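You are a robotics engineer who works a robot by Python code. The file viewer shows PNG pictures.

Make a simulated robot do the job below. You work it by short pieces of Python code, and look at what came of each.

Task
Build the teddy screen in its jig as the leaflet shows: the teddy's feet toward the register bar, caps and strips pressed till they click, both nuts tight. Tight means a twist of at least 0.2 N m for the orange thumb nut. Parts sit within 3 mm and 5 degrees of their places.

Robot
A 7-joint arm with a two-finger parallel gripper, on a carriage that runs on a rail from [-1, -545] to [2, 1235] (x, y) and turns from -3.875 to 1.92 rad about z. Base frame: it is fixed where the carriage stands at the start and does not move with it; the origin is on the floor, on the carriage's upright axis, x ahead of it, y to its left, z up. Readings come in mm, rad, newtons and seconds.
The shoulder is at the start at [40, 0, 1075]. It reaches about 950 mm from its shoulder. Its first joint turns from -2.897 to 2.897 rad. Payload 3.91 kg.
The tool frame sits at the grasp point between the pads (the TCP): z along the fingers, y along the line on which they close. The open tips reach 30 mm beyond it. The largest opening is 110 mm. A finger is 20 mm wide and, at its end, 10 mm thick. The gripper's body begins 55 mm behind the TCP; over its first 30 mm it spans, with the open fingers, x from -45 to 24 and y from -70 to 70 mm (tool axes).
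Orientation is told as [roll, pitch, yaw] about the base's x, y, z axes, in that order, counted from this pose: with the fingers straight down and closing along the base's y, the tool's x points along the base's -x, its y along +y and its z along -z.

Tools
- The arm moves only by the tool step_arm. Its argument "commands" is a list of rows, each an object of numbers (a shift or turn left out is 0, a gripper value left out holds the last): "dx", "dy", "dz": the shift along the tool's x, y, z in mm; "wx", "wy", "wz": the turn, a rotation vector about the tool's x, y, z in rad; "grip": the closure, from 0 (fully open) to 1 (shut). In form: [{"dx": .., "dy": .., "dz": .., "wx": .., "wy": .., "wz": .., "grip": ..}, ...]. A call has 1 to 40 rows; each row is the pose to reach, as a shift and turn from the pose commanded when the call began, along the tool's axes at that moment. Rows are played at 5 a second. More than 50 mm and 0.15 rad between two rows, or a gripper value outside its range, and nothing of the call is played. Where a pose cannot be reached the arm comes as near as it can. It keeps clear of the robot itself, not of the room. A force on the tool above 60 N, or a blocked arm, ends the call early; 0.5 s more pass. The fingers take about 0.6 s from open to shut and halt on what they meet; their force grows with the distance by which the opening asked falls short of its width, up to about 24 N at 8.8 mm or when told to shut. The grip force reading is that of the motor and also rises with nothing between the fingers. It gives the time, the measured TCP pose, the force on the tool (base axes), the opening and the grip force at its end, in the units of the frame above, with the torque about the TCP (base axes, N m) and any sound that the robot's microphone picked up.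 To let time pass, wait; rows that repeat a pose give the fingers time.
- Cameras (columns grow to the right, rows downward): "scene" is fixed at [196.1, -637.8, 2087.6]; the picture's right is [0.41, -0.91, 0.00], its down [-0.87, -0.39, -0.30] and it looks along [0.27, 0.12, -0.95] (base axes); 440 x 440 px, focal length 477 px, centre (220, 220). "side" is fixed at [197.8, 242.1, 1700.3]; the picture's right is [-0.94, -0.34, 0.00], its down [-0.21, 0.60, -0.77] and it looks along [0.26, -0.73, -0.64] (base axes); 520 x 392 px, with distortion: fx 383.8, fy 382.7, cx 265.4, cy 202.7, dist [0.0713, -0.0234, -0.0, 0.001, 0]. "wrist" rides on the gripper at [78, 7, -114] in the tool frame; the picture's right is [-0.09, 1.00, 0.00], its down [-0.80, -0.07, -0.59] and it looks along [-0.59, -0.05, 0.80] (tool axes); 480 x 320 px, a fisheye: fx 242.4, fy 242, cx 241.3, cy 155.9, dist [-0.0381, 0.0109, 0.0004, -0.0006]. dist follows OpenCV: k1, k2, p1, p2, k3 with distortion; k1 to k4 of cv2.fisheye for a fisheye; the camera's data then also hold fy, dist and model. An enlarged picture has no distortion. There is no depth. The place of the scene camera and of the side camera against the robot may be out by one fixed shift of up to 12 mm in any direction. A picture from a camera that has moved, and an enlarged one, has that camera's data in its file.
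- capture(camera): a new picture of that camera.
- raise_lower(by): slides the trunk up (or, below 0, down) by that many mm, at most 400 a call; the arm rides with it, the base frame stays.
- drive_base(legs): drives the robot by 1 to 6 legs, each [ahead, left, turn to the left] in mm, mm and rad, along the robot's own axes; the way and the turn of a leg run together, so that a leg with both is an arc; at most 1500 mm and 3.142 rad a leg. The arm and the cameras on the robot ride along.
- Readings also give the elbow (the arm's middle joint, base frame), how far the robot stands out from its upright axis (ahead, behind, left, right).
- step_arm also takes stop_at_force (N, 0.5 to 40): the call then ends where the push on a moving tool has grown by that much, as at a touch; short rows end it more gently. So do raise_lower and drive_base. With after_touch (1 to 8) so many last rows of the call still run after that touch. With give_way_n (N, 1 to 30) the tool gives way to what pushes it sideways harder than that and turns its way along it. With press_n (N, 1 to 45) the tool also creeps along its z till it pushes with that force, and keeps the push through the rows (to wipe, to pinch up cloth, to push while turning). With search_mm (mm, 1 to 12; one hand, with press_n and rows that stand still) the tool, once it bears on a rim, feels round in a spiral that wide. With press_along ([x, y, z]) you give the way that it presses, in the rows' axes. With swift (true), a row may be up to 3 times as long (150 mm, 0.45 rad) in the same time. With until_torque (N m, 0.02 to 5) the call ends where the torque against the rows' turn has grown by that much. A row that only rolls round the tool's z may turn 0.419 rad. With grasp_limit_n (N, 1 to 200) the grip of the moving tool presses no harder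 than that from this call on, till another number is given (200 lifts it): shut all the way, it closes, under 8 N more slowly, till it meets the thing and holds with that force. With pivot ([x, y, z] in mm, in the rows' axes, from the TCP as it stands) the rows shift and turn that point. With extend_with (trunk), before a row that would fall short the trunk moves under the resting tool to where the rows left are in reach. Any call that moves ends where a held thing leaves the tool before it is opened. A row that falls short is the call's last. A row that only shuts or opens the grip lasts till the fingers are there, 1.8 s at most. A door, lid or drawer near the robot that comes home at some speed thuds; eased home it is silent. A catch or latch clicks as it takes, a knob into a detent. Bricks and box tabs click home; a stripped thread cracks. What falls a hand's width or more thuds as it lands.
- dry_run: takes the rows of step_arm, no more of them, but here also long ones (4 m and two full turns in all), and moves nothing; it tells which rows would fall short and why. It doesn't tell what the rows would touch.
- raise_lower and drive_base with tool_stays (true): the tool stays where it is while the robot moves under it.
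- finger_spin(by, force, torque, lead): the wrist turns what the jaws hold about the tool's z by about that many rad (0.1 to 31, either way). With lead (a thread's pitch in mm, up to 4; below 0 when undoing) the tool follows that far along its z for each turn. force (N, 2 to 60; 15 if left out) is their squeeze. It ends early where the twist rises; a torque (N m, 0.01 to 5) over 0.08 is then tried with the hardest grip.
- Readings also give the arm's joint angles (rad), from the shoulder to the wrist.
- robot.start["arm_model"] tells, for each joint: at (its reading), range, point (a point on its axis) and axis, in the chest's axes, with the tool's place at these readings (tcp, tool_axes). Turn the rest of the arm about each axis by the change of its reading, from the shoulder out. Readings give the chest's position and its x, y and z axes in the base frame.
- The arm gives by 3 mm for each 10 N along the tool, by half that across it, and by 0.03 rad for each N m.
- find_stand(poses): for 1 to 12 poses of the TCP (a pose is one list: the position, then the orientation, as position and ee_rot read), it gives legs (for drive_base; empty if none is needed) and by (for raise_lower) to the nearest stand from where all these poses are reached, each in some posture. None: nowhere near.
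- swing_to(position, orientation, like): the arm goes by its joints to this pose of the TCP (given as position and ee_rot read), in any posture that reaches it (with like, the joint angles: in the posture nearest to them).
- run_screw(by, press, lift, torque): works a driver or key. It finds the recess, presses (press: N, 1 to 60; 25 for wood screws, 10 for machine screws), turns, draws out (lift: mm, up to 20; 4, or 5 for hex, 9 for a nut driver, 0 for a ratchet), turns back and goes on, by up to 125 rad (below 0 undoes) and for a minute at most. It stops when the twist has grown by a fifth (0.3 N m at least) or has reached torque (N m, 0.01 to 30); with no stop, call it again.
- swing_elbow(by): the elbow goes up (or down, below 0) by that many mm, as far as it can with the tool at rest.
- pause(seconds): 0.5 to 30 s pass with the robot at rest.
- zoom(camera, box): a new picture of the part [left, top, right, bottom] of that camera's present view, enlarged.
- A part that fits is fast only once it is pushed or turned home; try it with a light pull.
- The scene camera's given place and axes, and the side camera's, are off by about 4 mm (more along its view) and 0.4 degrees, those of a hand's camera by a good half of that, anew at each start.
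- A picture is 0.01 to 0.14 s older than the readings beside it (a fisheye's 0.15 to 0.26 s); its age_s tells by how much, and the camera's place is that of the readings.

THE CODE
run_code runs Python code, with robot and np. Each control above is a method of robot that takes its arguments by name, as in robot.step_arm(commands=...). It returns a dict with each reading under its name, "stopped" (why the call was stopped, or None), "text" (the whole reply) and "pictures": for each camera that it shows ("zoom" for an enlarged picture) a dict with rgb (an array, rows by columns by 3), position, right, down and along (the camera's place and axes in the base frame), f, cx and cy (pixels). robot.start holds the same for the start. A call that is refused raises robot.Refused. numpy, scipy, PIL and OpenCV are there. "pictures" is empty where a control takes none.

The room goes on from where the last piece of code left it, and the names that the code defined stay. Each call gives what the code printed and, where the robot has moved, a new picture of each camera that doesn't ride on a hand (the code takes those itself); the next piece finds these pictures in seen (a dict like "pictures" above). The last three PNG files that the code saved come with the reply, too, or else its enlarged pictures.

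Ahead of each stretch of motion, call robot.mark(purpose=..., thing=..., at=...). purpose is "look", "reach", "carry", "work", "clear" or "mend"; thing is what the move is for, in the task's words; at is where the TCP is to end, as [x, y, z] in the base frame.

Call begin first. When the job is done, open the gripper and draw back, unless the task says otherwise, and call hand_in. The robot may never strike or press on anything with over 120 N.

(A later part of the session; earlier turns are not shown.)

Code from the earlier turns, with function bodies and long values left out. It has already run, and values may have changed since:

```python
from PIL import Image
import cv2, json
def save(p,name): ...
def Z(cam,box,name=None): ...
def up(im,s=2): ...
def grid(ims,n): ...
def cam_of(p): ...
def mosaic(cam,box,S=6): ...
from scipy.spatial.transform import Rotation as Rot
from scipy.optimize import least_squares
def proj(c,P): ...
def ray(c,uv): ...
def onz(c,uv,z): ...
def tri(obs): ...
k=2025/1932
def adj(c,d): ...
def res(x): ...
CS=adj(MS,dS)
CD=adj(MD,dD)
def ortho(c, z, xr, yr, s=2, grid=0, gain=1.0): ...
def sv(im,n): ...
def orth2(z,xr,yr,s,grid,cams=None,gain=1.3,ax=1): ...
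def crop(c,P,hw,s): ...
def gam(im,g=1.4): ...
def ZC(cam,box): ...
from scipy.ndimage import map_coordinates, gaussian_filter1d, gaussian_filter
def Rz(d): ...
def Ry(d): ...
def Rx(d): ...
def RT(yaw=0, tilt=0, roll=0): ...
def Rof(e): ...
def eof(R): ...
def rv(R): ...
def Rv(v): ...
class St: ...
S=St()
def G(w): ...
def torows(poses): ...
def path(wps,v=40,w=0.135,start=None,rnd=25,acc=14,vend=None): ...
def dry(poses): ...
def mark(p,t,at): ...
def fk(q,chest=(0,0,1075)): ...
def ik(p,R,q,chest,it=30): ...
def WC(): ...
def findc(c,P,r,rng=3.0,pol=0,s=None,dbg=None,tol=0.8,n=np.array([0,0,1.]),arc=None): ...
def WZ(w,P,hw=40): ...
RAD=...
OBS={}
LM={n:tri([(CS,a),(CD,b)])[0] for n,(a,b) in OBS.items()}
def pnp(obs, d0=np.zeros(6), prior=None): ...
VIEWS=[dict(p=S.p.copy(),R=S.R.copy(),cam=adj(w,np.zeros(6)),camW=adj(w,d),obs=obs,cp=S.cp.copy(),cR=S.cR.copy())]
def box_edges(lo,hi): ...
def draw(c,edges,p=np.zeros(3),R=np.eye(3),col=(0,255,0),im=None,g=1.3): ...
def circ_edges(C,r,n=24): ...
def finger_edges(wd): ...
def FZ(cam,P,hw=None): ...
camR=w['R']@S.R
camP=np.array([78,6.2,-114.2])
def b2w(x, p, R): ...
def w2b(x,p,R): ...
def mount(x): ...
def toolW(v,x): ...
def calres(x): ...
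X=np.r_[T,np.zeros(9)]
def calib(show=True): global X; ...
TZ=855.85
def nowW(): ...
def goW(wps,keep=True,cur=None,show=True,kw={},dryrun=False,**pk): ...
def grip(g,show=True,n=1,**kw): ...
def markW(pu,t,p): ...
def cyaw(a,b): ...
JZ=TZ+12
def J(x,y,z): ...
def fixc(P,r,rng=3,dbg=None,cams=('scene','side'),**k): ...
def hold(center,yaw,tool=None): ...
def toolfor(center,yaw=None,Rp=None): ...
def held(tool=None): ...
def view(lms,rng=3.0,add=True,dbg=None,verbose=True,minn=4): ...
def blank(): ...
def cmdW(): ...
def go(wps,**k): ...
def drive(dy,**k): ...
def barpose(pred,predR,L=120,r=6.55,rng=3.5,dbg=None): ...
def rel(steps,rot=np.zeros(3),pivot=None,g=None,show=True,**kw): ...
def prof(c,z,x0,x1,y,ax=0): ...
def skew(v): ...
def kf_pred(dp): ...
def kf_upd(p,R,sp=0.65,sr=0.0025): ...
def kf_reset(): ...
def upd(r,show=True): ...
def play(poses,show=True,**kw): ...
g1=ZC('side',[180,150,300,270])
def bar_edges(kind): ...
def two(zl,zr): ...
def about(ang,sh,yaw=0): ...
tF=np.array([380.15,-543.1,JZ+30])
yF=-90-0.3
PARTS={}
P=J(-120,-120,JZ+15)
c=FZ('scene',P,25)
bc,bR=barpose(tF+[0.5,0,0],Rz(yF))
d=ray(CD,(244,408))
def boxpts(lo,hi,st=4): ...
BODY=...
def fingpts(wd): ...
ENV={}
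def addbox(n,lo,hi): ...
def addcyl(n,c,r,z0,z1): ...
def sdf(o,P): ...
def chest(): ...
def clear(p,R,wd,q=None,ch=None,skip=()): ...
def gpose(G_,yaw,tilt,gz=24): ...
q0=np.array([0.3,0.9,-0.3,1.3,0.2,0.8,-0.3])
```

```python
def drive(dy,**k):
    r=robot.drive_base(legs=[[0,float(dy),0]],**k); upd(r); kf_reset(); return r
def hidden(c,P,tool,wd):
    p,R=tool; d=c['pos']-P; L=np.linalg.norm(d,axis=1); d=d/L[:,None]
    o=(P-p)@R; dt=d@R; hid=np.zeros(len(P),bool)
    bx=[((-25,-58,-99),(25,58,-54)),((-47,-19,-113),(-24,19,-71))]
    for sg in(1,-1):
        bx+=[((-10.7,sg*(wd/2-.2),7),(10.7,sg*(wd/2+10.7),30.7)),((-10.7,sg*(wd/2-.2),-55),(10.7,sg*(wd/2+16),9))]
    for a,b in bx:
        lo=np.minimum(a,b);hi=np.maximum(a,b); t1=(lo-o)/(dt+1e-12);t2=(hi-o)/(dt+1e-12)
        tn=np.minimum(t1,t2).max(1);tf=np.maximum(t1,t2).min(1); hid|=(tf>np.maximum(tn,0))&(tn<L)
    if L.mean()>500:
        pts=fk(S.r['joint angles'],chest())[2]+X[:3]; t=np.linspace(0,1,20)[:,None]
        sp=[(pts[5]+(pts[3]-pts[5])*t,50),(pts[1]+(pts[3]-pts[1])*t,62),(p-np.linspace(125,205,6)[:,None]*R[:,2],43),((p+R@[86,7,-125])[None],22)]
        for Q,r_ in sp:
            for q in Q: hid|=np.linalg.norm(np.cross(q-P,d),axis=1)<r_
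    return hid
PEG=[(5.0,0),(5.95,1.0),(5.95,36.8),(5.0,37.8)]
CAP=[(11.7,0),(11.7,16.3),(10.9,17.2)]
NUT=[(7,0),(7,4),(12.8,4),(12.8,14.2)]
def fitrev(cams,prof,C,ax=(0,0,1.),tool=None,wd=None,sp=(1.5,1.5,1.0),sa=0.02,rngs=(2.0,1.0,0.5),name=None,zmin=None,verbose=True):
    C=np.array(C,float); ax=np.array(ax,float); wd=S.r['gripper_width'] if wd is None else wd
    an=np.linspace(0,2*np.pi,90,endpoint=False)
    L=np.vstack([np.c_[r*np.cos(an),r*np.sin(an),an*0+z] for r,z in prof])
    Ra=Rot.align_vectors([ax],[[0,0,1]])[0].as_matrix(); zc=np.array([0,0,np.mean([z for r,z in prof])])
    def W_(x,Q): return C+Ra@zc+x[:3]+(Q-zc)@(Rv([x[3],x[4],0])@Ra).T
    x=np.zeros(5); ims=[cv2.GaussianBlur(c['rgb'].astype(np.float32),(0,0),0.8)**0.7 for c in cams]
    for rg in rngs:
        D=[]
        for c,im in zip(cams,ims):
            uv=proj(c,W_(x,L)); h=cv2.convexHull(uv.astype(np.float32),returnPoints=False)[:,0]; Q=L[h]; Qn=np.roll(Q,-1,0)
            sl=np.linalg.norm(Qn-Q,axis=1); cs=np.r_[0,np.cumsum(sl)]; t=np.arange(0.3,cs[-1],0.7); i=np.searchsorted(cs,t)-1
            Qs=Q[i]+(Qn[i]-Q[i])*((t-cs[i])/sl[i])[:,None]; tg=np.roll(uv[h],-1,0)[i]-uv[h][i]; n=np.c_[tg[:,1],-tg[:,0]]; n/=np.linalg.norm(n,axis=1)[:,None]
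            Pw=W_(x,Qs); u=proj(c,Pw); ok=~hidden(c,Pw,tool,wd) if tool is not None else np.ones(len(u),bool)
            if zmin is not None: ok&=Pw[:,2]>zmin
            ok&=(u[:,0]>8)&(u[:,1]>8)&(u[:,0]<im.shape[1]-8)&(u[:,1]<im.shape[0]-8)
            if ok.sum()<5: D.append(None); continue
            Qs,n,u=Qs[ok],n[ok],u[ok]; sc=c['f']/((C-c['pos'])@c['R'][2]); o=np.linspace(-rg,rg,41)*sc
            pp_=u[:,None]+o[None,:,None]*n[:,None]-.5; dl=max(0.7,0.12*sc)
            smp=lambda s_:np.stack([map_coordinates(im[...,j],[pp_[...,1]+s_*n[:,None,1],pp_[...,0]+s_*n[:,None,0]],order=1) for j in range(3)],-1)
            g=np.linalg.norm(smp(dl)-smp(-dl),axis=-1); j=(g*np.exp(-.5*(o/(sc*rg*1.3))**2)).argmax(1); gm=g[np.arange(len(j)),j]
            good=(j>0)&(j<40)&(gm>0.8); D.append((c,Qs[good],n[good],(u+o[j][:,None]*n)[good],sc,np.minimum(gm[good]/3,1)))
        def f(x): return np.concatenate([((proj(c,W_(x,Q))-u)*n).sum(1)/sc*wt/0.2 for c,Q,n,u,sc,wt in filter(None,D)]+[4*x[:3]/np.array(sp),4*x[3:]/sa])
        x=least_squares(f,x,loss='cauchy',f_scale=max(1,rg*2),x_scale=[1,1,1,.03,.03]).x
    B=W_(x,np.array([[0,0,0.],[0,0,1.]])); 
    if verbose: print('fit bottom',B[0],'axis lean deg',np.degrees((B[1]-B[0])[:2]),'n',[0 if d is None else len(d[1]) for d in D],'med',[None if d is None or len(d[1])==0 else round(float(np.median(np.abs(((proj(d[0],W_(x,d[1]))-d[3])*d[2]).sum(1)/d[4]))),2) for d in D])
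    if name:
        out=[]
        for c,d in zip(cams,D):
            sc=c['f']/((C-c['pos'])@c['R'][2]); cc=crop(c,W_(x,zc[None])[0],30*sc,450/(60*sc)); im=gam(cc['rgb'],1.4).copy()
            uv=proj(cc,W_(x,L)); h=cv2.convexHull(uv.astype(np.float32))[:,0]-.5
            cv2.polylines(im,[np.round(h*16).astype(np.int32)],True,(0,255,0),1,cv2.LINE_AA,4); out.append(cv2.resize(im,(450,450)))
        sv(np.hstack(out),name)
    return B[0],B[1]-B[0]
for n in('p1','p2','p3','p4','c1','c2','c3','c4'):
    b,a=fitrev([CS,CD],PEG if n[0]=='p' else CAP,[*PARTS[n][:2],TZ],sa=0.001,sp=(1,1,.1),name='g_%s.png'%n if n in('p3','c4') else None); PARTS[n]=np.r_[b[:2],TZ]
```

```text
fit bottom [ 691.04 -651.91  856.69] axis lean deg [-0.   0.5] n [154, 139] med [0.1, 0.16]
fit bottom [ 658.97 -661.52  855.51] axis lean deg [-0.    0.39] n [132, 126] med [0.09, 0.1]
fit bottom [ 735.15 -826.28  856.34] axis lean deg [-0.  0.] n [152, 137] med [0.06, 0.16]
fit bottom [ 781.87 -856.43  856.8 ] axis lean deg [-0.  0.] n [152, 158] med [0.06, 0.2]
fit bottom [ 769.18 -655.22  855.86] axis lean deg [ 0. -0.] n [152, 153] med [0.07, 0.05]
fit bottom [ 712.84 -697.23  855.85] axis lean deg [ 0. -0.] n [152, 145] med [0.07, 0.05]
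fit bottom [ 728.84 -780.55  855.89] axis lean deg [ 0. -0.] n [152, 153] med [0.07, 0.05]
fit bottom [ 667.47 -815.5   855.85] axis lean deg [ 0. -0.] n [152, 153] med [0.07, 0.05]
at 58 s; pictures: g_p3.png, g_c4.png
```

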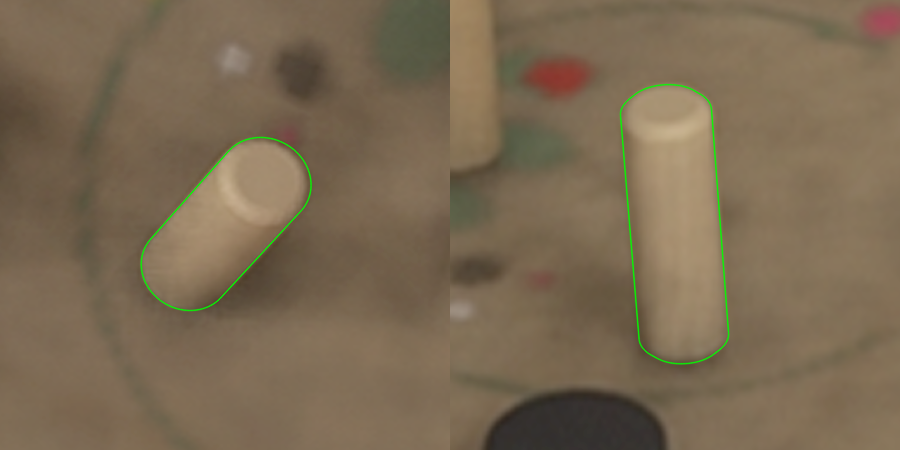

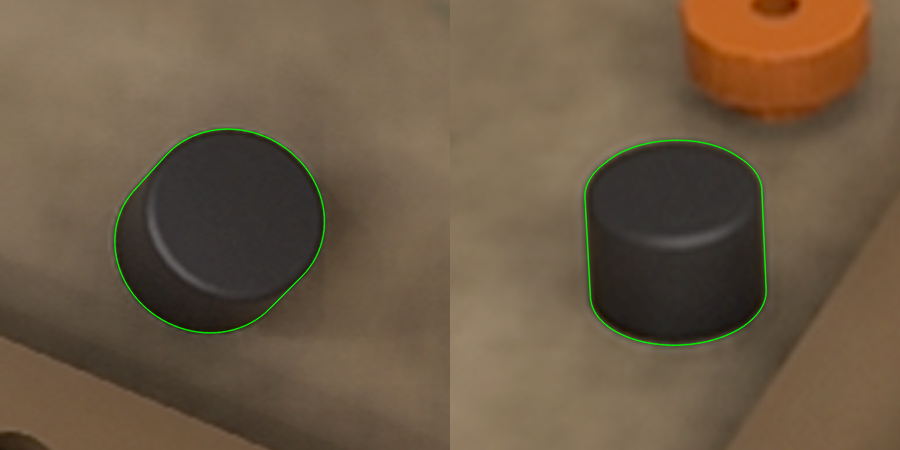

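```python
p,R=cmdW(); 
pg,Rg=gpose([*PARTS['p2'][:2],889.0],0,14)
markW('reach','peg',pg)
go([(p+[0,0,40],R,None),(p+[110,0,70],RT(-45,5),G(32))],v=40,acc=14,rnd=15,show=False)
drive(-112)
go([(pg+[-15,0,48],Rg,G(26)),(pg+[0,0,30],Rg,G(26)),(pg+[0,0,18],Rg,G(26))],v=35,acc=14,vend=7,rnd=12)
for n in('FR','FL','BL','BR'): print(n,LM[n],fixc(LM[n],6.55))
v=view(list(LM))
sv(up(gam(v['w']['rgb'],1.2),1.5),'a.png')
```

```text
time_s: 62.4 | position: [497.7, -646.3, 977.3] | ee_rot: [0.001, -0.084, -0.783] | ft_force: [0.6, 0.7, -1.0] | torque: [-0.04, 0.0, -0.03] | gripper_width: 32.5 | finger_force: 0.0 | joint angles: [-0.209, 0.443, -0.545, 1.976, 0.279, 0.726, 0.305] | elbow: [231.2, -505.4, 1405.5]
   meas-cmd [   0.48 -110.6     0.23] [0.1 0.1 0.1] W [ 489.51 -653.07  985.52]
time_s: 65.1 | position: [659.9, -655.5, 922.9] | ee_rot: [-0.003, -0.24, 0.003] | ft_force: [-0.2, -0.1, 0.2] | torque: [0.02, 0.01, 0.01] | gripper_width: 25.5 | finger_force: 0.2 | joint angles: [0.096, 0.764, -0.188, 1.522, 0.298, 0.648, -0.431] | elbow: [326.4, -563.5, 1322.6]
   meas-cmd [-1.51 -0.9   0.71] [-0.17  0.29  0.08] W [ 651.66 -662.41  931.  ]
FR [ 380.59 -662.66  897.85] (array([ 380.6 , -662.62,  897.85]), 'scene')
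FL [ 381.43 -422.67  897.85] (array([ 381.34, -422.13,  898.29]), 'both 0.11')
BL [ 621.3  -424.24  897.85] (array([ 621.3 , -424.24,  897.85]), 'both 0.16')
BR [ 620.32 -664.44  897.85] (array([ 620.16, -664.34,  897.85]), 'side')
used ['r1', 'r2', 'r3', 'r4', 'BR'] res 0.06
tool by view [ 652.16 -661.82  929.24] [ -0.21 -13.7    0.22] | view-reading [ 0.21  0.36 -1.59] [-0.03 -0.    0.02] | view-cmd [-0.33  0.03 -1.22] [-0.13  0.18  0.09]
at 65 s; pictures: scene, side, a.png
```

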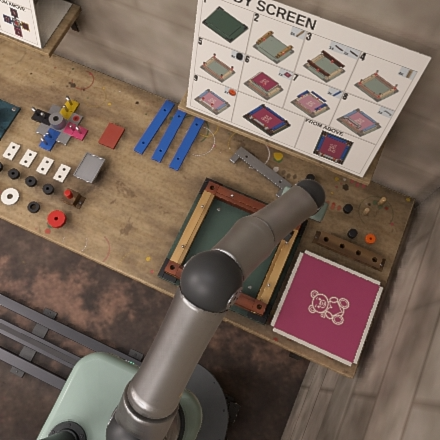

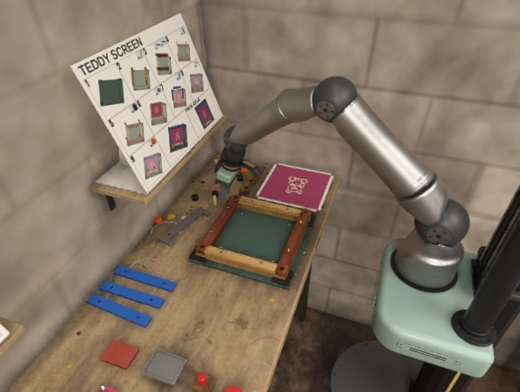

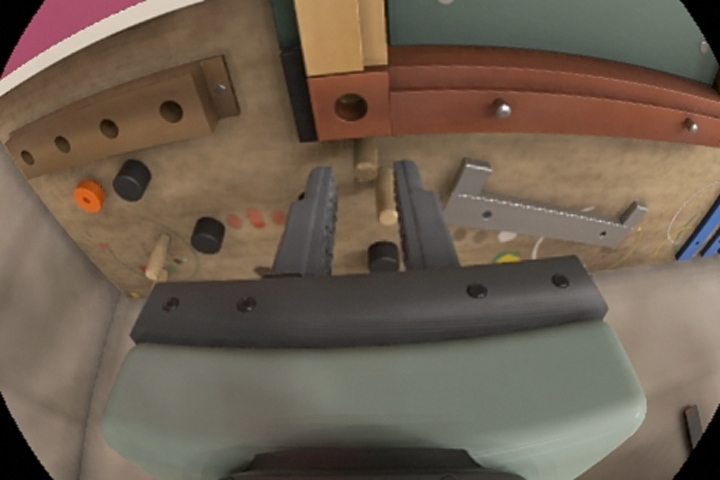

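```python
LM['Ra']=onz(CS,OBS['Ra'][0],863.85);LM['Rb']=onz(CS,OBS['Rb'][0],863.85);RAD['Ra']=RAD['Rb']=3.76
LM['n1']=PARTS['n1'].copy(); RAD['n1']=3.3
v=view(list(LM),add=False)
def corr(target,cur,R=None):
    """command that brings the true pose cur to target, half-trusting the present landing error"""
    pc,Rc=cmdW(); e=(cur[0]-pc)*0.6; return target-e
go([(corr(pg,v['tool']),Rg,G(24))],v=12,acc=8,vend=5,show=False)
grip(1.0)
def wcam(v,P,hw=40): return adj(WZ(v['camW'],P,hw),v['d'])
def seepart(v,prof,C,ax=(0,0,1.),name='a.png',**k):
    mid=np.array(C)+np.array(ax)*prof[-1][1]/2
    cams=[wcam(v,mid,52 if prof is PEG else 44)]+[FZ(c,mid) for c in('side','scene')]
    return fitrev(cams,prof,C,ax,tool=v['tool'],name=name,**k)
v=view(list(LM)); 
b,a=seepart(v,PEG,PARTS['p2'],sp=(1.5,1.5,.1),sa=0.01)
```

```text
used ['S1a', 'r1', 'r2', 'r3', 'r4', 'BR', 'Ra', 'Rb', 'n1'] res 0.13
tool by view [ 652.01 -661.77  929.4 ] [ -0.19 -13.73   0.24] | view-reading [ 0.06  0.4  -1.43] [-0.02 -0.03  0.05] | view-cmd [-0.48  0.08 -1.06] [-0.11  0.15  0.12]
time_s: 66.8 | position: [661.2, -655.7, 904.4] | ee_rot: [0.003, -0.247, -0.007] | ft_force: [-0.4, 0.1, 0.3] | mean force: [0.2, 0.13, 0.02] | torque: [-0.02, -0.03, -0.01] | gripper_width: 10.5 | finger_force: 23.5 | joint angles: [0.101, 0.792, -0.18, 1.524, 0.307, 0.613, -0.431] | elbow: [331.9, -562.9, 1317.4]
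   meas-cmd [-0.19 -0.54 -0.3 ] [ 0.14 -0.06 -0.41] W [ 653.23 -662.38  912.33]
used ['r1', 'r2', 'r3', 'r4', 'BR', 'Ra', 'Rb', 'n1'] res 0.15
tool by view [ 653.61 -661.33  912.43] [ -0.03 -14.08  -0.28] | view-reading [ 0.25  0.87 -0.01] [-0.18  0.02  0.03] | view-cmd [ 0.06  0.33 -0.31] [-0.04 -0.05 -0.39]
fit bottom [ 658.85 -661.4   855.86] axis lean deg [ 0.03 -0.  ] n [28, 30, 0] med [0.13, 0.21, None]
at 67 s; pictures: scene, side, a.png
```

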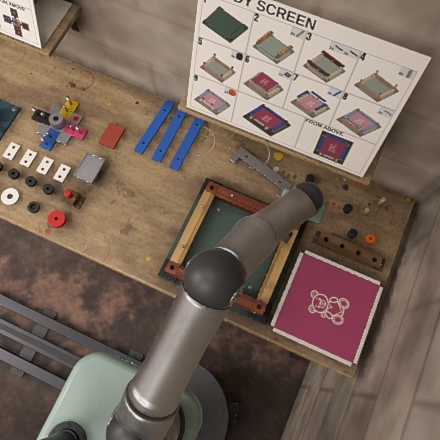

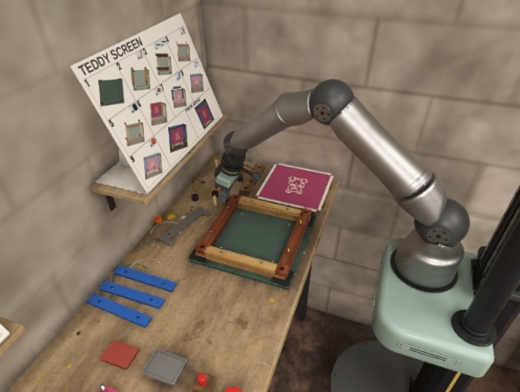

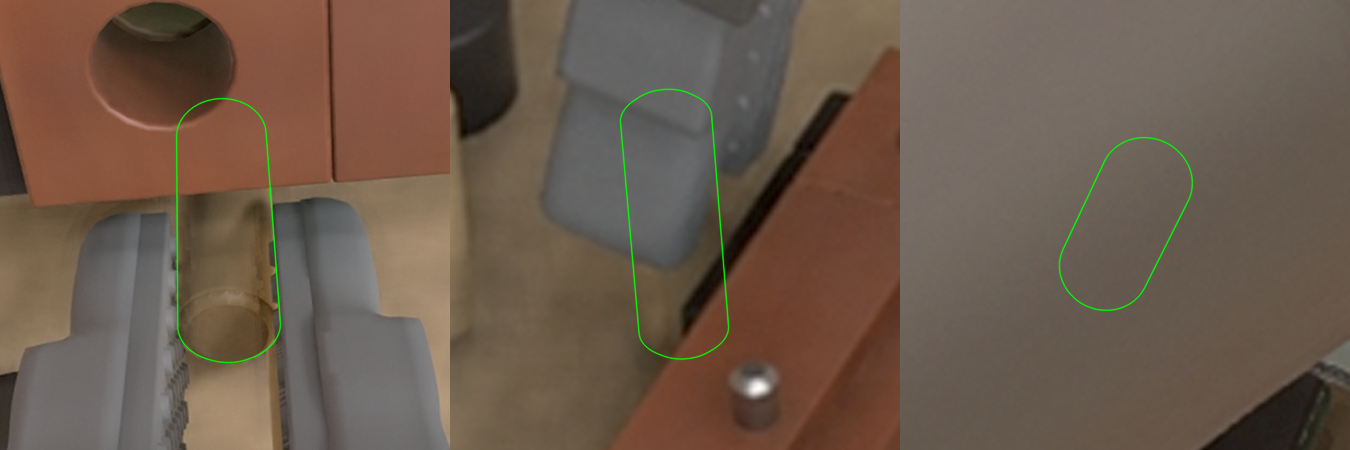

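```python
def holdrev(b,a,tool):
    p,R=tool; S.hp=R.T@(np.array(b)-p); S.ha=R.T@np.array(a,float)
def toolrev(b,yaw,tilt):
    R=RT(yaw,tilt); R=Rot.align_vectors([[0,0,1]],[R@S.ha])[0].as_matrix()@R
    return np.array(b)-R@S.hp,R
def heldrev(tool): return tool[0]+tool[1]@S.hp,tool[1]@S.ha
holdrev(b,(0,0,1),v['tool']); del ENV['p2']
H=LM['FL'].copy()
tp,tR=toolrev(H+[0,0,4],0,14); p,R=cmdW()
markW('carry','peg',tp-[0,0,26])
go([(p+[0,0,58],R,None),(p+[-50,40,72],R,None),(tp+[15,-12,26],tR,None),(tp+[0,0,16],tR,None),(tp,tR,None)],v=42,acc=13,vend=6,rnd=18)
def athole(hn,prof=PEG,dbg=None):
    v=view(list(LM)); b0,a0=heldrev(v['tool'])
    b,a=seepart(v,prof,b0,a0,sp=(.8,.8,.6),sa=0.015)
    c=wcam(v,LM[hn]); f=findc(c,LM[hn],6.55,2)
    print('pred',b0,'hole in wrist',f and (f['P'],f['inl']),'hole',LM[hn])
    return v,b,a
v,b,a=athole('FL')
```

```text
time_s: 70.4 | position: [385.8, -413.7, 949.5] | ee_rot: [-0.001, -0.246, -0.005] | ft_force: [0.4, -0.7, 0.1] | torque: [-0.03, 0.0, 0.02] | gripper_width: 10.5 | finger_force: 24.1 | joint angles: [-0.665, 0.195, -0.321, 2.436, -0.094, 0.29, 0.457] | elbow: [131.7, -470.3, 1438.0]
   meas-cmd [ 1.64  2.23 -0.69] [-0.05  0.04 -0.26] W [ 377.82 -420.39  957.72]
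used ['js3', 'js4', 'r1', 'r2', 'r3'] res 0.06
tool by view [ 376.91 -420.22  957.24] [ -0.13 -14.06  -0.25] | view-reading [-0.82  0.16 -0.27] [-0.05 -0.01 -0.03] | view-cmd [-0.42  0.74 -0.47] [-0.07  0.02 -0.17]
fit bottom [ 382.16 -420.18  900.68] axis lean deg [ 0.23 -0.57] n [85, 56, 0] med [0.07, 0.11, None]
pred [ 382.13 -420.39  900.67] hole in wrist (array([ 382.  , -422.18,  897.85]), 0.625) hole [ 381.43 -422.67  897.85]
at 70 s; pictures: scene, side, a.png
```

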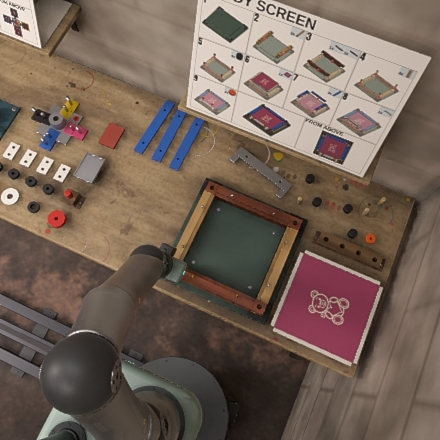

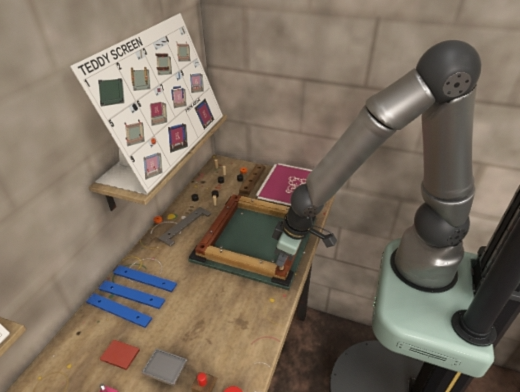

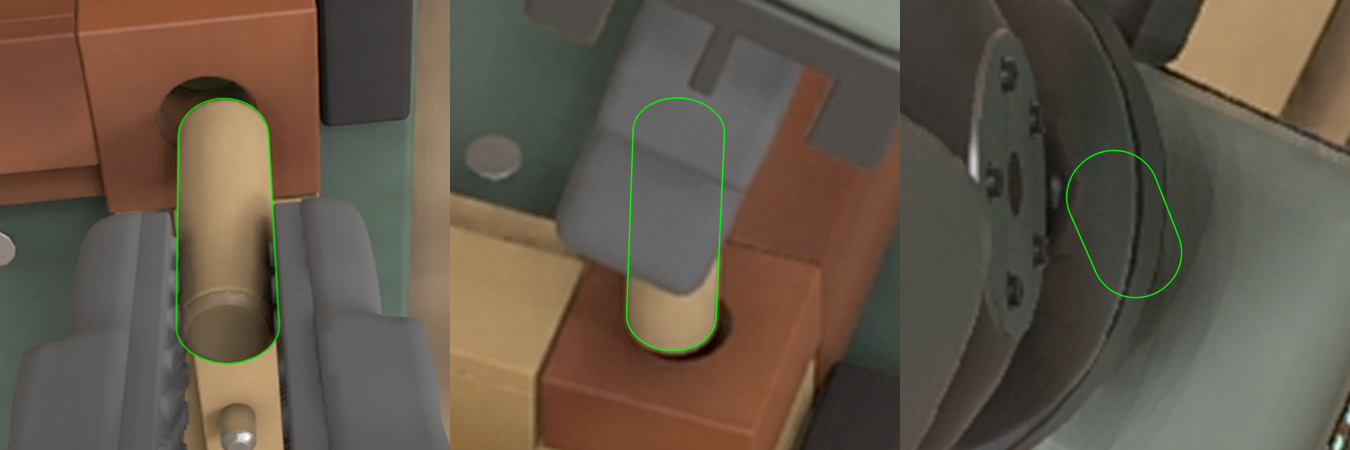

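```python
def insert(b,H,depth,f=8,step=5):
    d=np.array(H)-b; hz=-d[2]
    zs=[-min(0.6,hz*.3),-max(hz-1.0,min(0.7,hz*.4))]+list(-hz-np.linspace(0,depth,int(np.ceil(depth/step))+1)[1:])
    return rel([(d[0],d[1],z) for z in zs],stop_at_force=f)
r=insert(b,(381.45,-422.35,JZ+30),22)
v=view(list(LM),add=False); b0,a0=heldrev(v['tool']); print(b0)
b,a=seepart(v,PEG,b0,a0,sp=(.8,.8,.8),sa=0.02,zmin=JZ+31)
```

```text
time_s: 72.1 | position: [385.1, -415.8, 923.9] | ee_rot: [-0.001, -0.246, -0.005] | ft_force: [0.4, -0.4, -1.0] | torque: [0.01, -0.02, -0.01] | gripper_width: 10.5 | finger_force: 23.9 | joint angles: [-0.628, 0.262, -0.293, 2.454, -0.065, 0.206, 0.429] | elbow: [152.3, -461.9, 1431.4]
   meas-cmd [ 0.41  0.65 -0.97] [-0.02  0.03 -0.14] W [ 377.01 -422.49  931.91]
used ['js3', 'js4', 'r1', 'r2'] res 0.08
tool by view [ 377.04 -422.74  931.41] [ -0.17 -14.07  -0.28] | view-reading [ 0.03 -0.25 -0.5 ] [-0.08 -0.02 -0.07] | view-cmd [ 0.25  0.11 -1.06] [-0.09  0.01 -0.18]
[ 382.27 -422.94  874.84]
fit bottom [ 382.34 -423.11  874.94] axis lean deg [0.05 0.09] n [20, 0, 0] med [0.03, None, None]
at 72 s; pictures: scene, side, a.png
```

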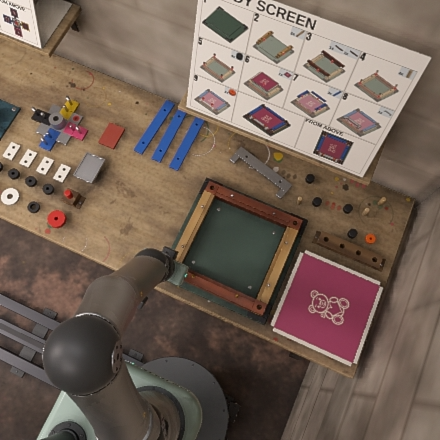

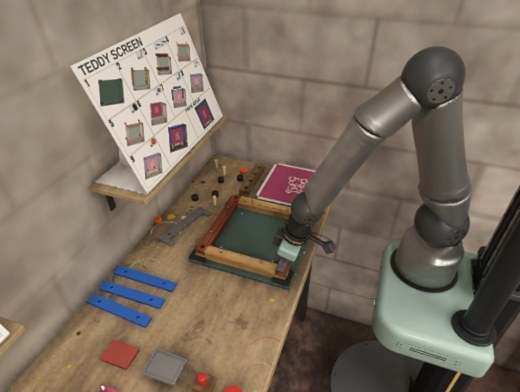

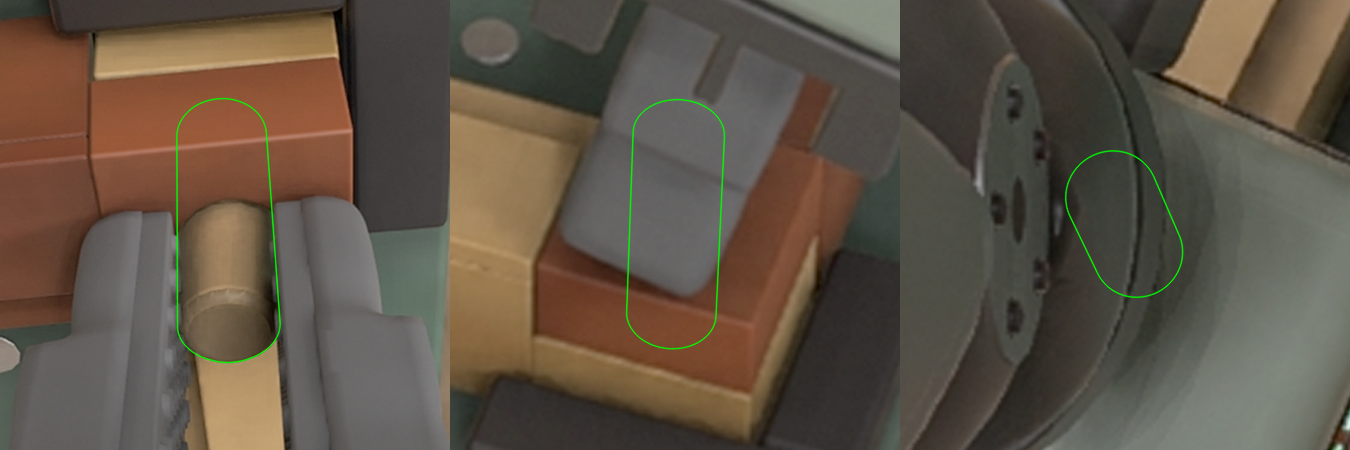

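```python
def release_peg(hn,name='b.png'):
    markW('clear','peg',nowW()[0]+[0,0,30])
    grip(G(26),show=False)
    v=view(list(LM),add=False,verbose=False)
    return seepart(v,PEG,np.r_[LM[hn][:2],JZ],sp=(1,1,2),sa=0.02,zmin=JZ+31,name=name)
b,a=release_peg('FL'); PEGS={'FL':b+a*37.8}; del LM['FL']
def check(pp,wd,skip=(),ch=None):
    q=np.array(S.r['joint angles']); best={}
    for p,R,g in pp:
        o,q,e=clear(*b2w(X,p,R),wd,q,ch,skip)
        for k_,x in o.items():
            if k_ not in best or x[0]<best[k_][0]: best[k_]=x
    print('clearance',best,'ik',round(e,4),q); return best
p,R=cmdW(); pg,Rg=gpose([*PARTS['p1'][:2],889.0],0,22)
wps=[(p+[0,0,32],R,None),(pg+[-70,25,58],Rg,G(26)),(pg+[-8,0,32],Rg,G(26)),(pg+[0,0,14],Rg,G(26)),(pg,Rg,G(26))]
pp=go(wps,v=42,acc=14,vend=6,rnd=14,dryrun=True); check(pp,26,('p1',)); dry(pp)
```

```text
fit bottom [ 381.35 -422.44  871.71] axis lean deg [-0.01  0.07] n [48, 0, 0] med [0.04, None, None]
clearance {'fing': (12.2, 'frame'), 'hand': (30.8, 'shelf'), 'arm': (28.4, 'shelf')} ik 0.0 [ 0.17  0.8  -0.04  1.53  0.24  0.44 -0.39]
dry: every row is in reach
at 73 s; pictures: scene, side, b.png
```

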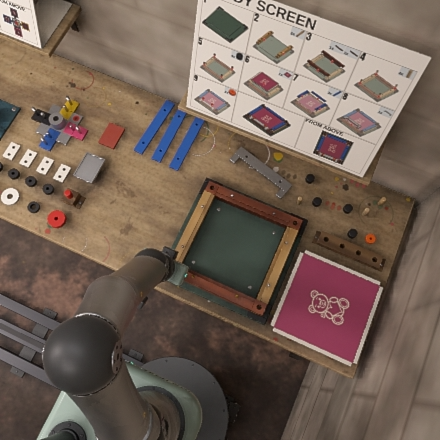

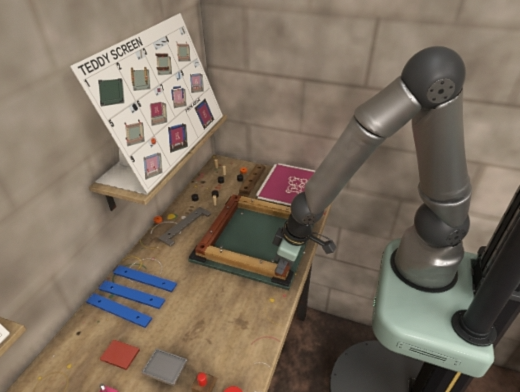

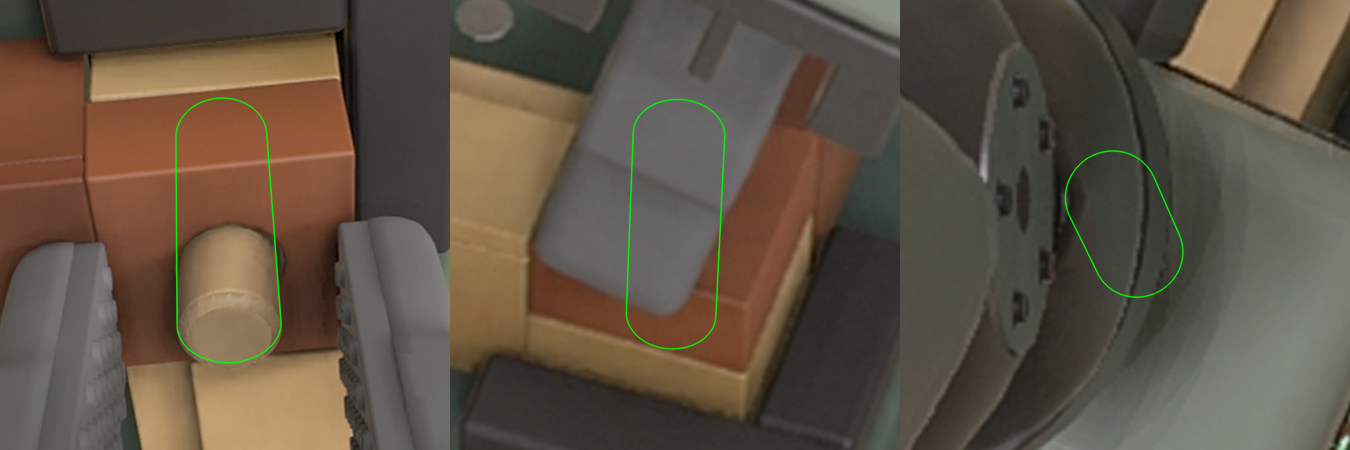

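```python
v=view(list(LM),add=False)
b,a=seepart(v,PEG,(381.5,-422.4,869),sp=(1,1,3),sa=0.02,zmin=JZ+31,name='b.png',rngs=(3,1.5,.6))
c=wcam(v,(381.5,-422.4,900)); print(findc(c,(381.5,-422.4,JZ+30),6.55,2,arc=(90,270)))
```

```text
used ['js3', 'r1'] res 0.01
tool by view [ 376.77 -422.6   931.89] [ -0.11 -14.08  -0.31] | view-reading [-0.14 -0.11 -0.12] [-0.02 -0.03 -0.09] | view-cmd [-0.02  0.24 -0.58] [-0.03 -0.   -0.19]
fit bottom [ 381.4  -422.54  872.  ] axis lean deg [ 0.   -0.02] n [59, 0, 0] med [0.06, None, None]
{'P': array([ 381.61, -422.62,  897.85]), 'r': np.float64(6.210192172982413), 'rms': 0.09707042121612552, 'inl': 0.6388888888888888, 'uv': array([236.59, 234.06])}
at 73 s; pictures: b.png
```

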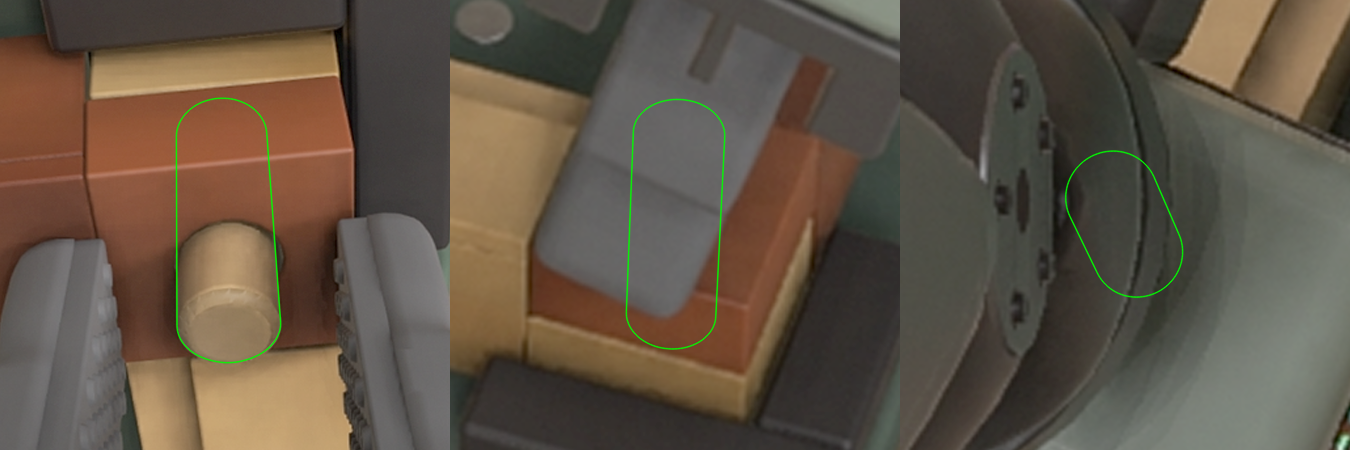

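```python
def pick_rev(n,prof,wps,pg,wd,what):
    markW('reach',what,pg)
    go(wps,v=42,acc=14,vend=6,rnd=14,show=False)
    v=view(list(LM)); e=v['tool'][0]-pg; print('landing error',e,'force',S.r['ft_force'])
    return v,e
v,e=pick_rev('p1',PEG,wps,pg,26,'peg')
if np.abs(e).max()<2.2:
    grip(1.0,show=False); print(S.r['gripper_width'])
    v=view(list(LM),add=False); b,a=seepart(v,PEG,PARTS['p1'],sp=(1.5,1.5,.1),sa=0.01)
    holdrev(b,a,v['tool']); del ENV['p1']
    H=LM['FR'].copy(); tp,tR=toolrev(H+[0,0,4],0,22); p,R=cmdW()
    wps=[(p+[0,0,30],R,None),(p+[-22,0,62],R,None),(p+[-80,-3,68],R,None),(tp+[20,0,22],tR,None),(tp+[0,0,14],tR,None),(tp,tR,None)]
    pp=go(wps,v=42,acc=13,vend=6,rnd=14,dryrun=True); check(pp,12); dry(pp)
```

```text
used ['r1', 'r2', 'BR', 'Ra', 'Rb', 'n1'] res 0.16
tool by view [ 681.33 -653.48  913.44] [  0.21 -21.87  -0.2 ] | view-reading [-1.7  -0.59  0.95] [ 0.01 -0.02 -0.08] | view-cmd [-1.32 -0.82  1.36] [ 0.16  0.11 -0.07]
landing error [-0.72 -1.57  2.19] force [-1.1, 0.0, -0.4]
10.5
used ['r1', 'r2', 'BR', 'Ra', 'Rb', 'n1'] res 0.14
tool by view [ 681.61 -653.39  911.93] [  0.21 -21.91  -0.2 ] | view-reading [-1.42 -0.5  -0.66] [ 0.06  0.05 -0.  ] | view-cmd [-1.04 -0.74 -0.15] [ 0.16  0.07 -0.07]
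fit bottom [ 691.18 -652.91  856.95] axis lean deg [-0.07 -0.  ] n [84, 70, 0] med [0.07, 0.13, None]
clearance {'fing': (27.2, 'frame'), 'hand': (24.7, 'shelf'), 'arm': (27.3, 'shelf')} ik 0.0 [ 0.77  0.17  0.34  2.52  0.75  0.16 -1.17]
dry: every row is in reach
at 77 s; pictures: scene, side, a.png
```

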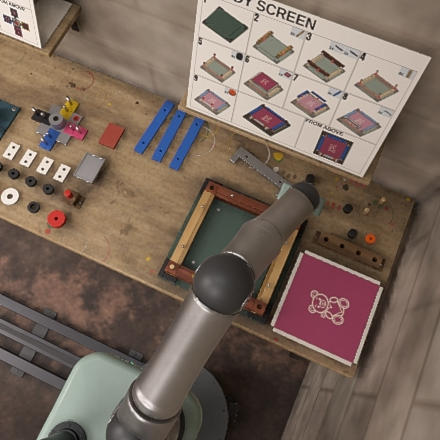

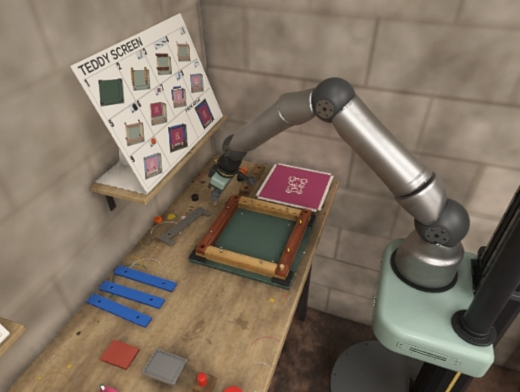

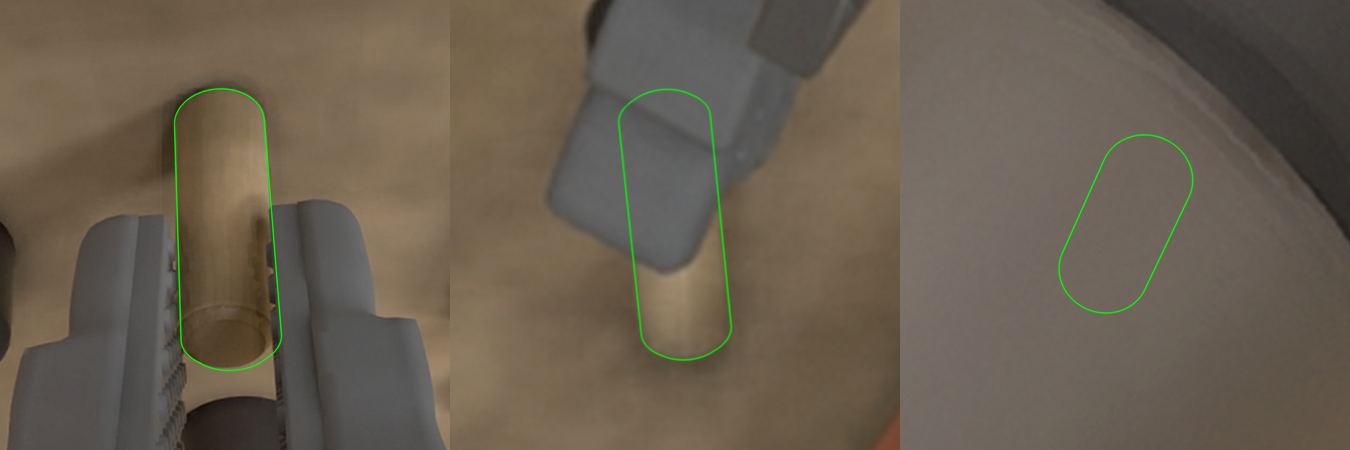

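```python
def settle():
    r=robot.pause(seconds=0.5); S.r=dict(S.r,**r); S.p=np.array(r['position'],float); S.R=Rof(r['ee_rot']); return r
VIEWS.pop(); calib(False)
holdrev((b[0],b[1],TZ),(0,0,1),v['tool']); tp,tR=toolrev(H+[0,0,4],0,22)
wps=[(p+[0,0,30],R,None),(p+[-22,0,62],R,None),(p+[-80,-3,68],R,None),(tp+[20,0,22],tR,None),(tp+[0,0,14],tR,None),(tp,tR,None)]
markW('carry','peg',tp-[0,0,26])
go(wps,v=42,acc=13,vend=6,rnd=14); settle()
v,b,a=athole('FR')
```

```text
time_s: 80.0 | position: [379.0, -655.9, 947.6] | ee_rot: [0.005, -0.381, -0.003] | ft_force: [-0.2, 0.5, 0.9] | torque: [-0.01, -0.01, -0.01] | gripper_width: 10.5 | finger_force: 24.1 | joint angles: [0.803, 0.173, 0.363, 2.52, 0.744, 0.152, -1.164] | elbow: [120.0, -592.1, 1444.8]
   meas-cmd [ 0.12  0.58 -2.2 ] [ 0.05  0.13 -0.02] W [ 371.13 -662.58  955.73]
tool by view [ 371.13 -662.48  955.83] [  0.26 -21.78  -0.11] | view-reading [0. 0. 0.] [0. 0. 0.] | view-cmd [ 0.04  0.28 -0.62] [ 0.03  0.13 -0.  ]
fit bottom [ 378.4  -661.83  899.78] axis lean deg [ 5.77 -1.25] n [58, 33, 0] med [0.04, 0.11, None]
pred [ 380.58 -661.94  899.73] hole in wrist (array([ 381.08, -664.26,  897.85]), 0.3055555555555556) hole [ 380.59 -662.66  897.85]
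at 80 s; pictures: scene, side, a.png
```

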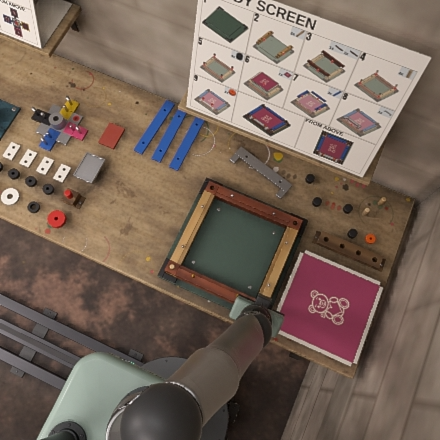

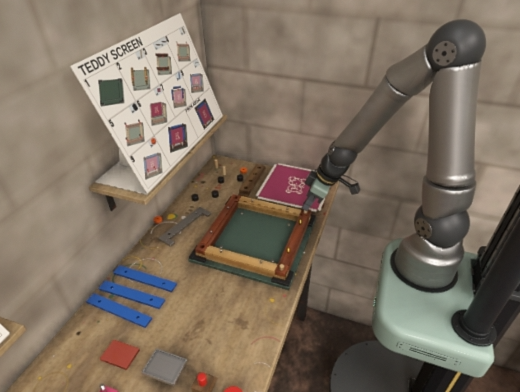

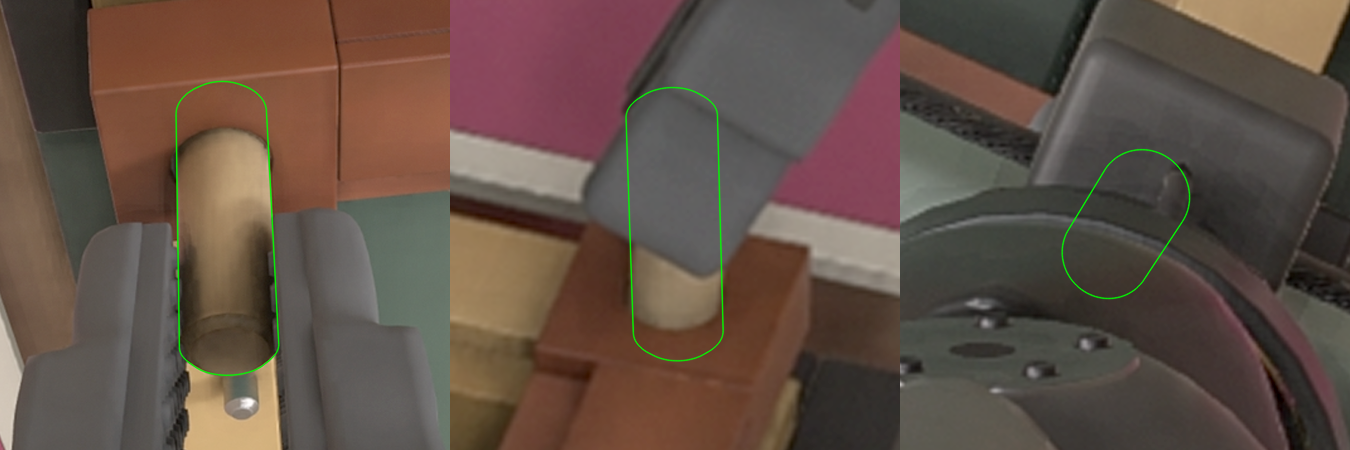

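```python
print(S.r['text'])
p,R=nowW(); tip=p+R@[0,0,25]
a=crop(FZ('side',tip),tip,70,5); im=draw(a,finger_edges(11.5),p,R); im=draw(a,circ_edges(LM['FR'],6.55),col=(255,255,0),im=im)
z=wcam(v,LM['FR'],90); z=crop(z,LM['FR']+[10,0,0],175,2); im2=draw(z,finger_edges(11.5),p,R); im2=draw(z,circ_edges(LM['FR'],6.55)+box_edges(LM['FR']+[-14.8,-15,-15],LM['FR']+[14.8,15,0]),col=(255,255,0),im=im2)
sv(np.hstack([im,im2]),'h.png')
im=up(gam(v['w']['rgb'],1.2),2).copy()
for n,P in LM.items():
    u=proj(v['camW'],P)*2; cv2.circle(im,(int(u[0]),int(u[1])),3,(0,255,0),1)
sv(im,'i.png')
```

```text
time_s: 80.5
position: [379.0, -655.8, 947.7]
ee_rot: [0.005, -0.381, -0.003]
ft_force: [-0.4, -0.3, 0.1]
mean force: [0.13, -0.16, -0.58]
torque: [0.0, 0.0, 0.04]
gripper_width: 10.5
finger_force: 24.0
joint angles: [0.803, 0.173, 0.363, 2.52, 0.744, 0.154, -1.164]
elbow: [120.0, -592.1, 1444.8]
trunk travel left (down, up): [-520.0, 70.0]
robot x, y, heading: [-2.6, -529.7, 0.006]
stands out: [399.0, 209.0, 1976.0, 227.0]
chest position: [-1.6, -530.1, 1075.9]
chest axes: [[1.0, 0.0076, 0.0], [-0.0076, 1.0, 0.0], [0.0, 0.0, 1.0]]
at 80 s; pictures: h.png, i.png
```

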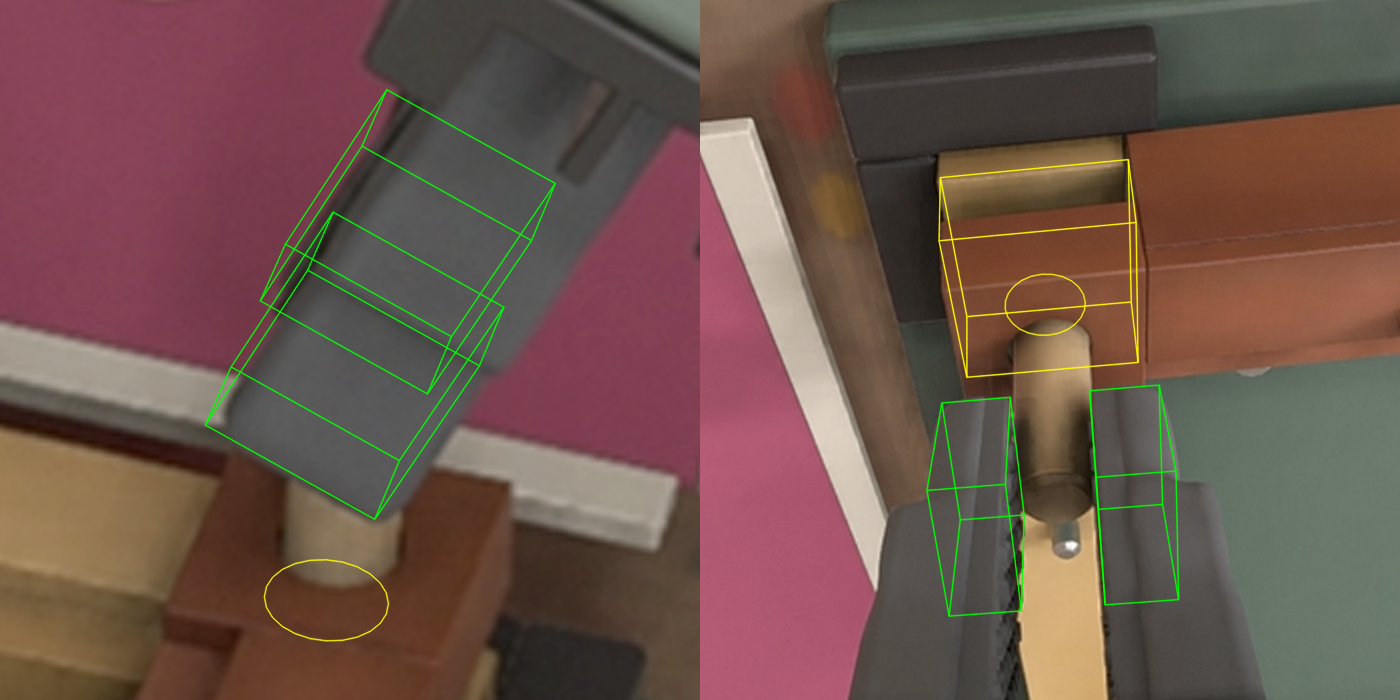

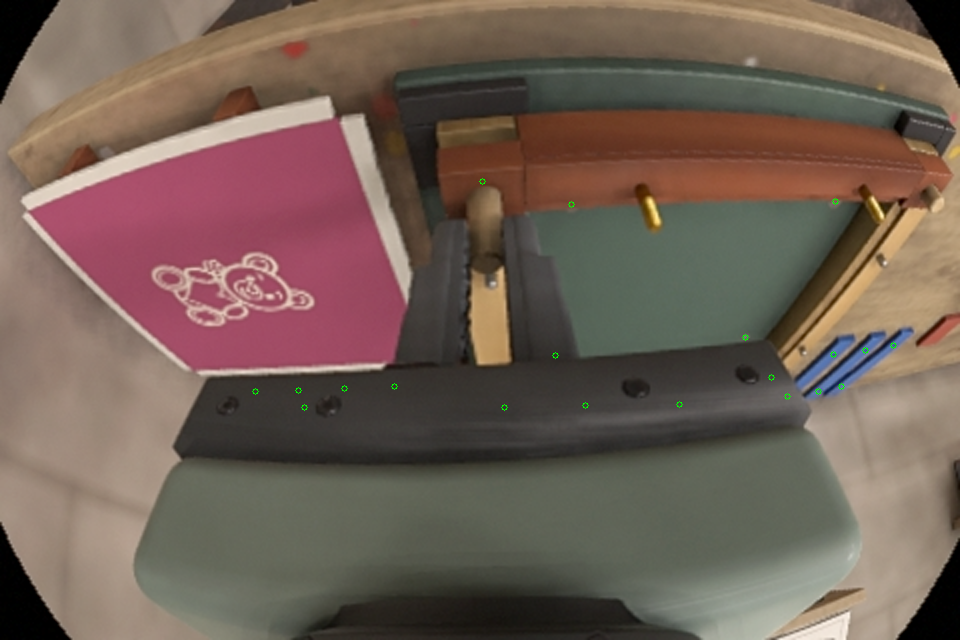

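```python
import os,glob
fs=sorted(glob.glob('*_*.png'),key=os.path.getmtime); fs=[f for f in fs if f[0].isdigit()]
print(len(fs),[f for f in fs if 'side' in f])
sd=[f for f in fs if 'side' in f][-7:]
ims=[cv2.resize(np.array(Image.open(f).convert('RGB'))[190:290,260:325],None,fx=4,fy=4,interpolation=cv2.INTER_LANCZOS4) for f in sd]
sv(gam(np.hstack(ims)),'h.png')
g1=ZC('side',[250,180,380,290]); sv(up(gam(g1['rgb']),2.2),'i.png')
```

```text
0 []
Traceback (most recent call last):
  File "code62", line 7, in <module>
    sv(gam(np.hstack(ims)),'h.png')
           ~~~~~~~~~^^^^^
ValueError: need at least one array to concatenate
at 80 s; pictures: none, as the robot has not moved
```

```python
print([u['p'] for u in VIEWS[-4:]])
u=VIEWS[-1]; cw=u['camW']; Fc=np.array([381,-542.66,JZ+30])
P=LM['FR']+[0,30,0]; z=crop(cw,P,45,8); im=draw(z,bar_edges('dark'),Fc,Rz(-90.2))
g1=ZC('side',[250,180,380,290]); g=crop(g1,Fc,200,2); im2=draw(g,bar_edges('dark'),Fc,Rz(-90.2))
sv(np.hstack([gam(z['rgb']),im]),'h.png'); sv(np.hstack([gam(g['rgb']),im2]),'i.png')
```

```text
[array([ 507.2, -657.3,  914.2]), array([ 659.9, -655.5,  922.9]), array([ 661.2, -655.7,  904.4]), array([ 385.8, -413.7,  949.5])]
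at 80 s; pictures: h.png, i.png
```

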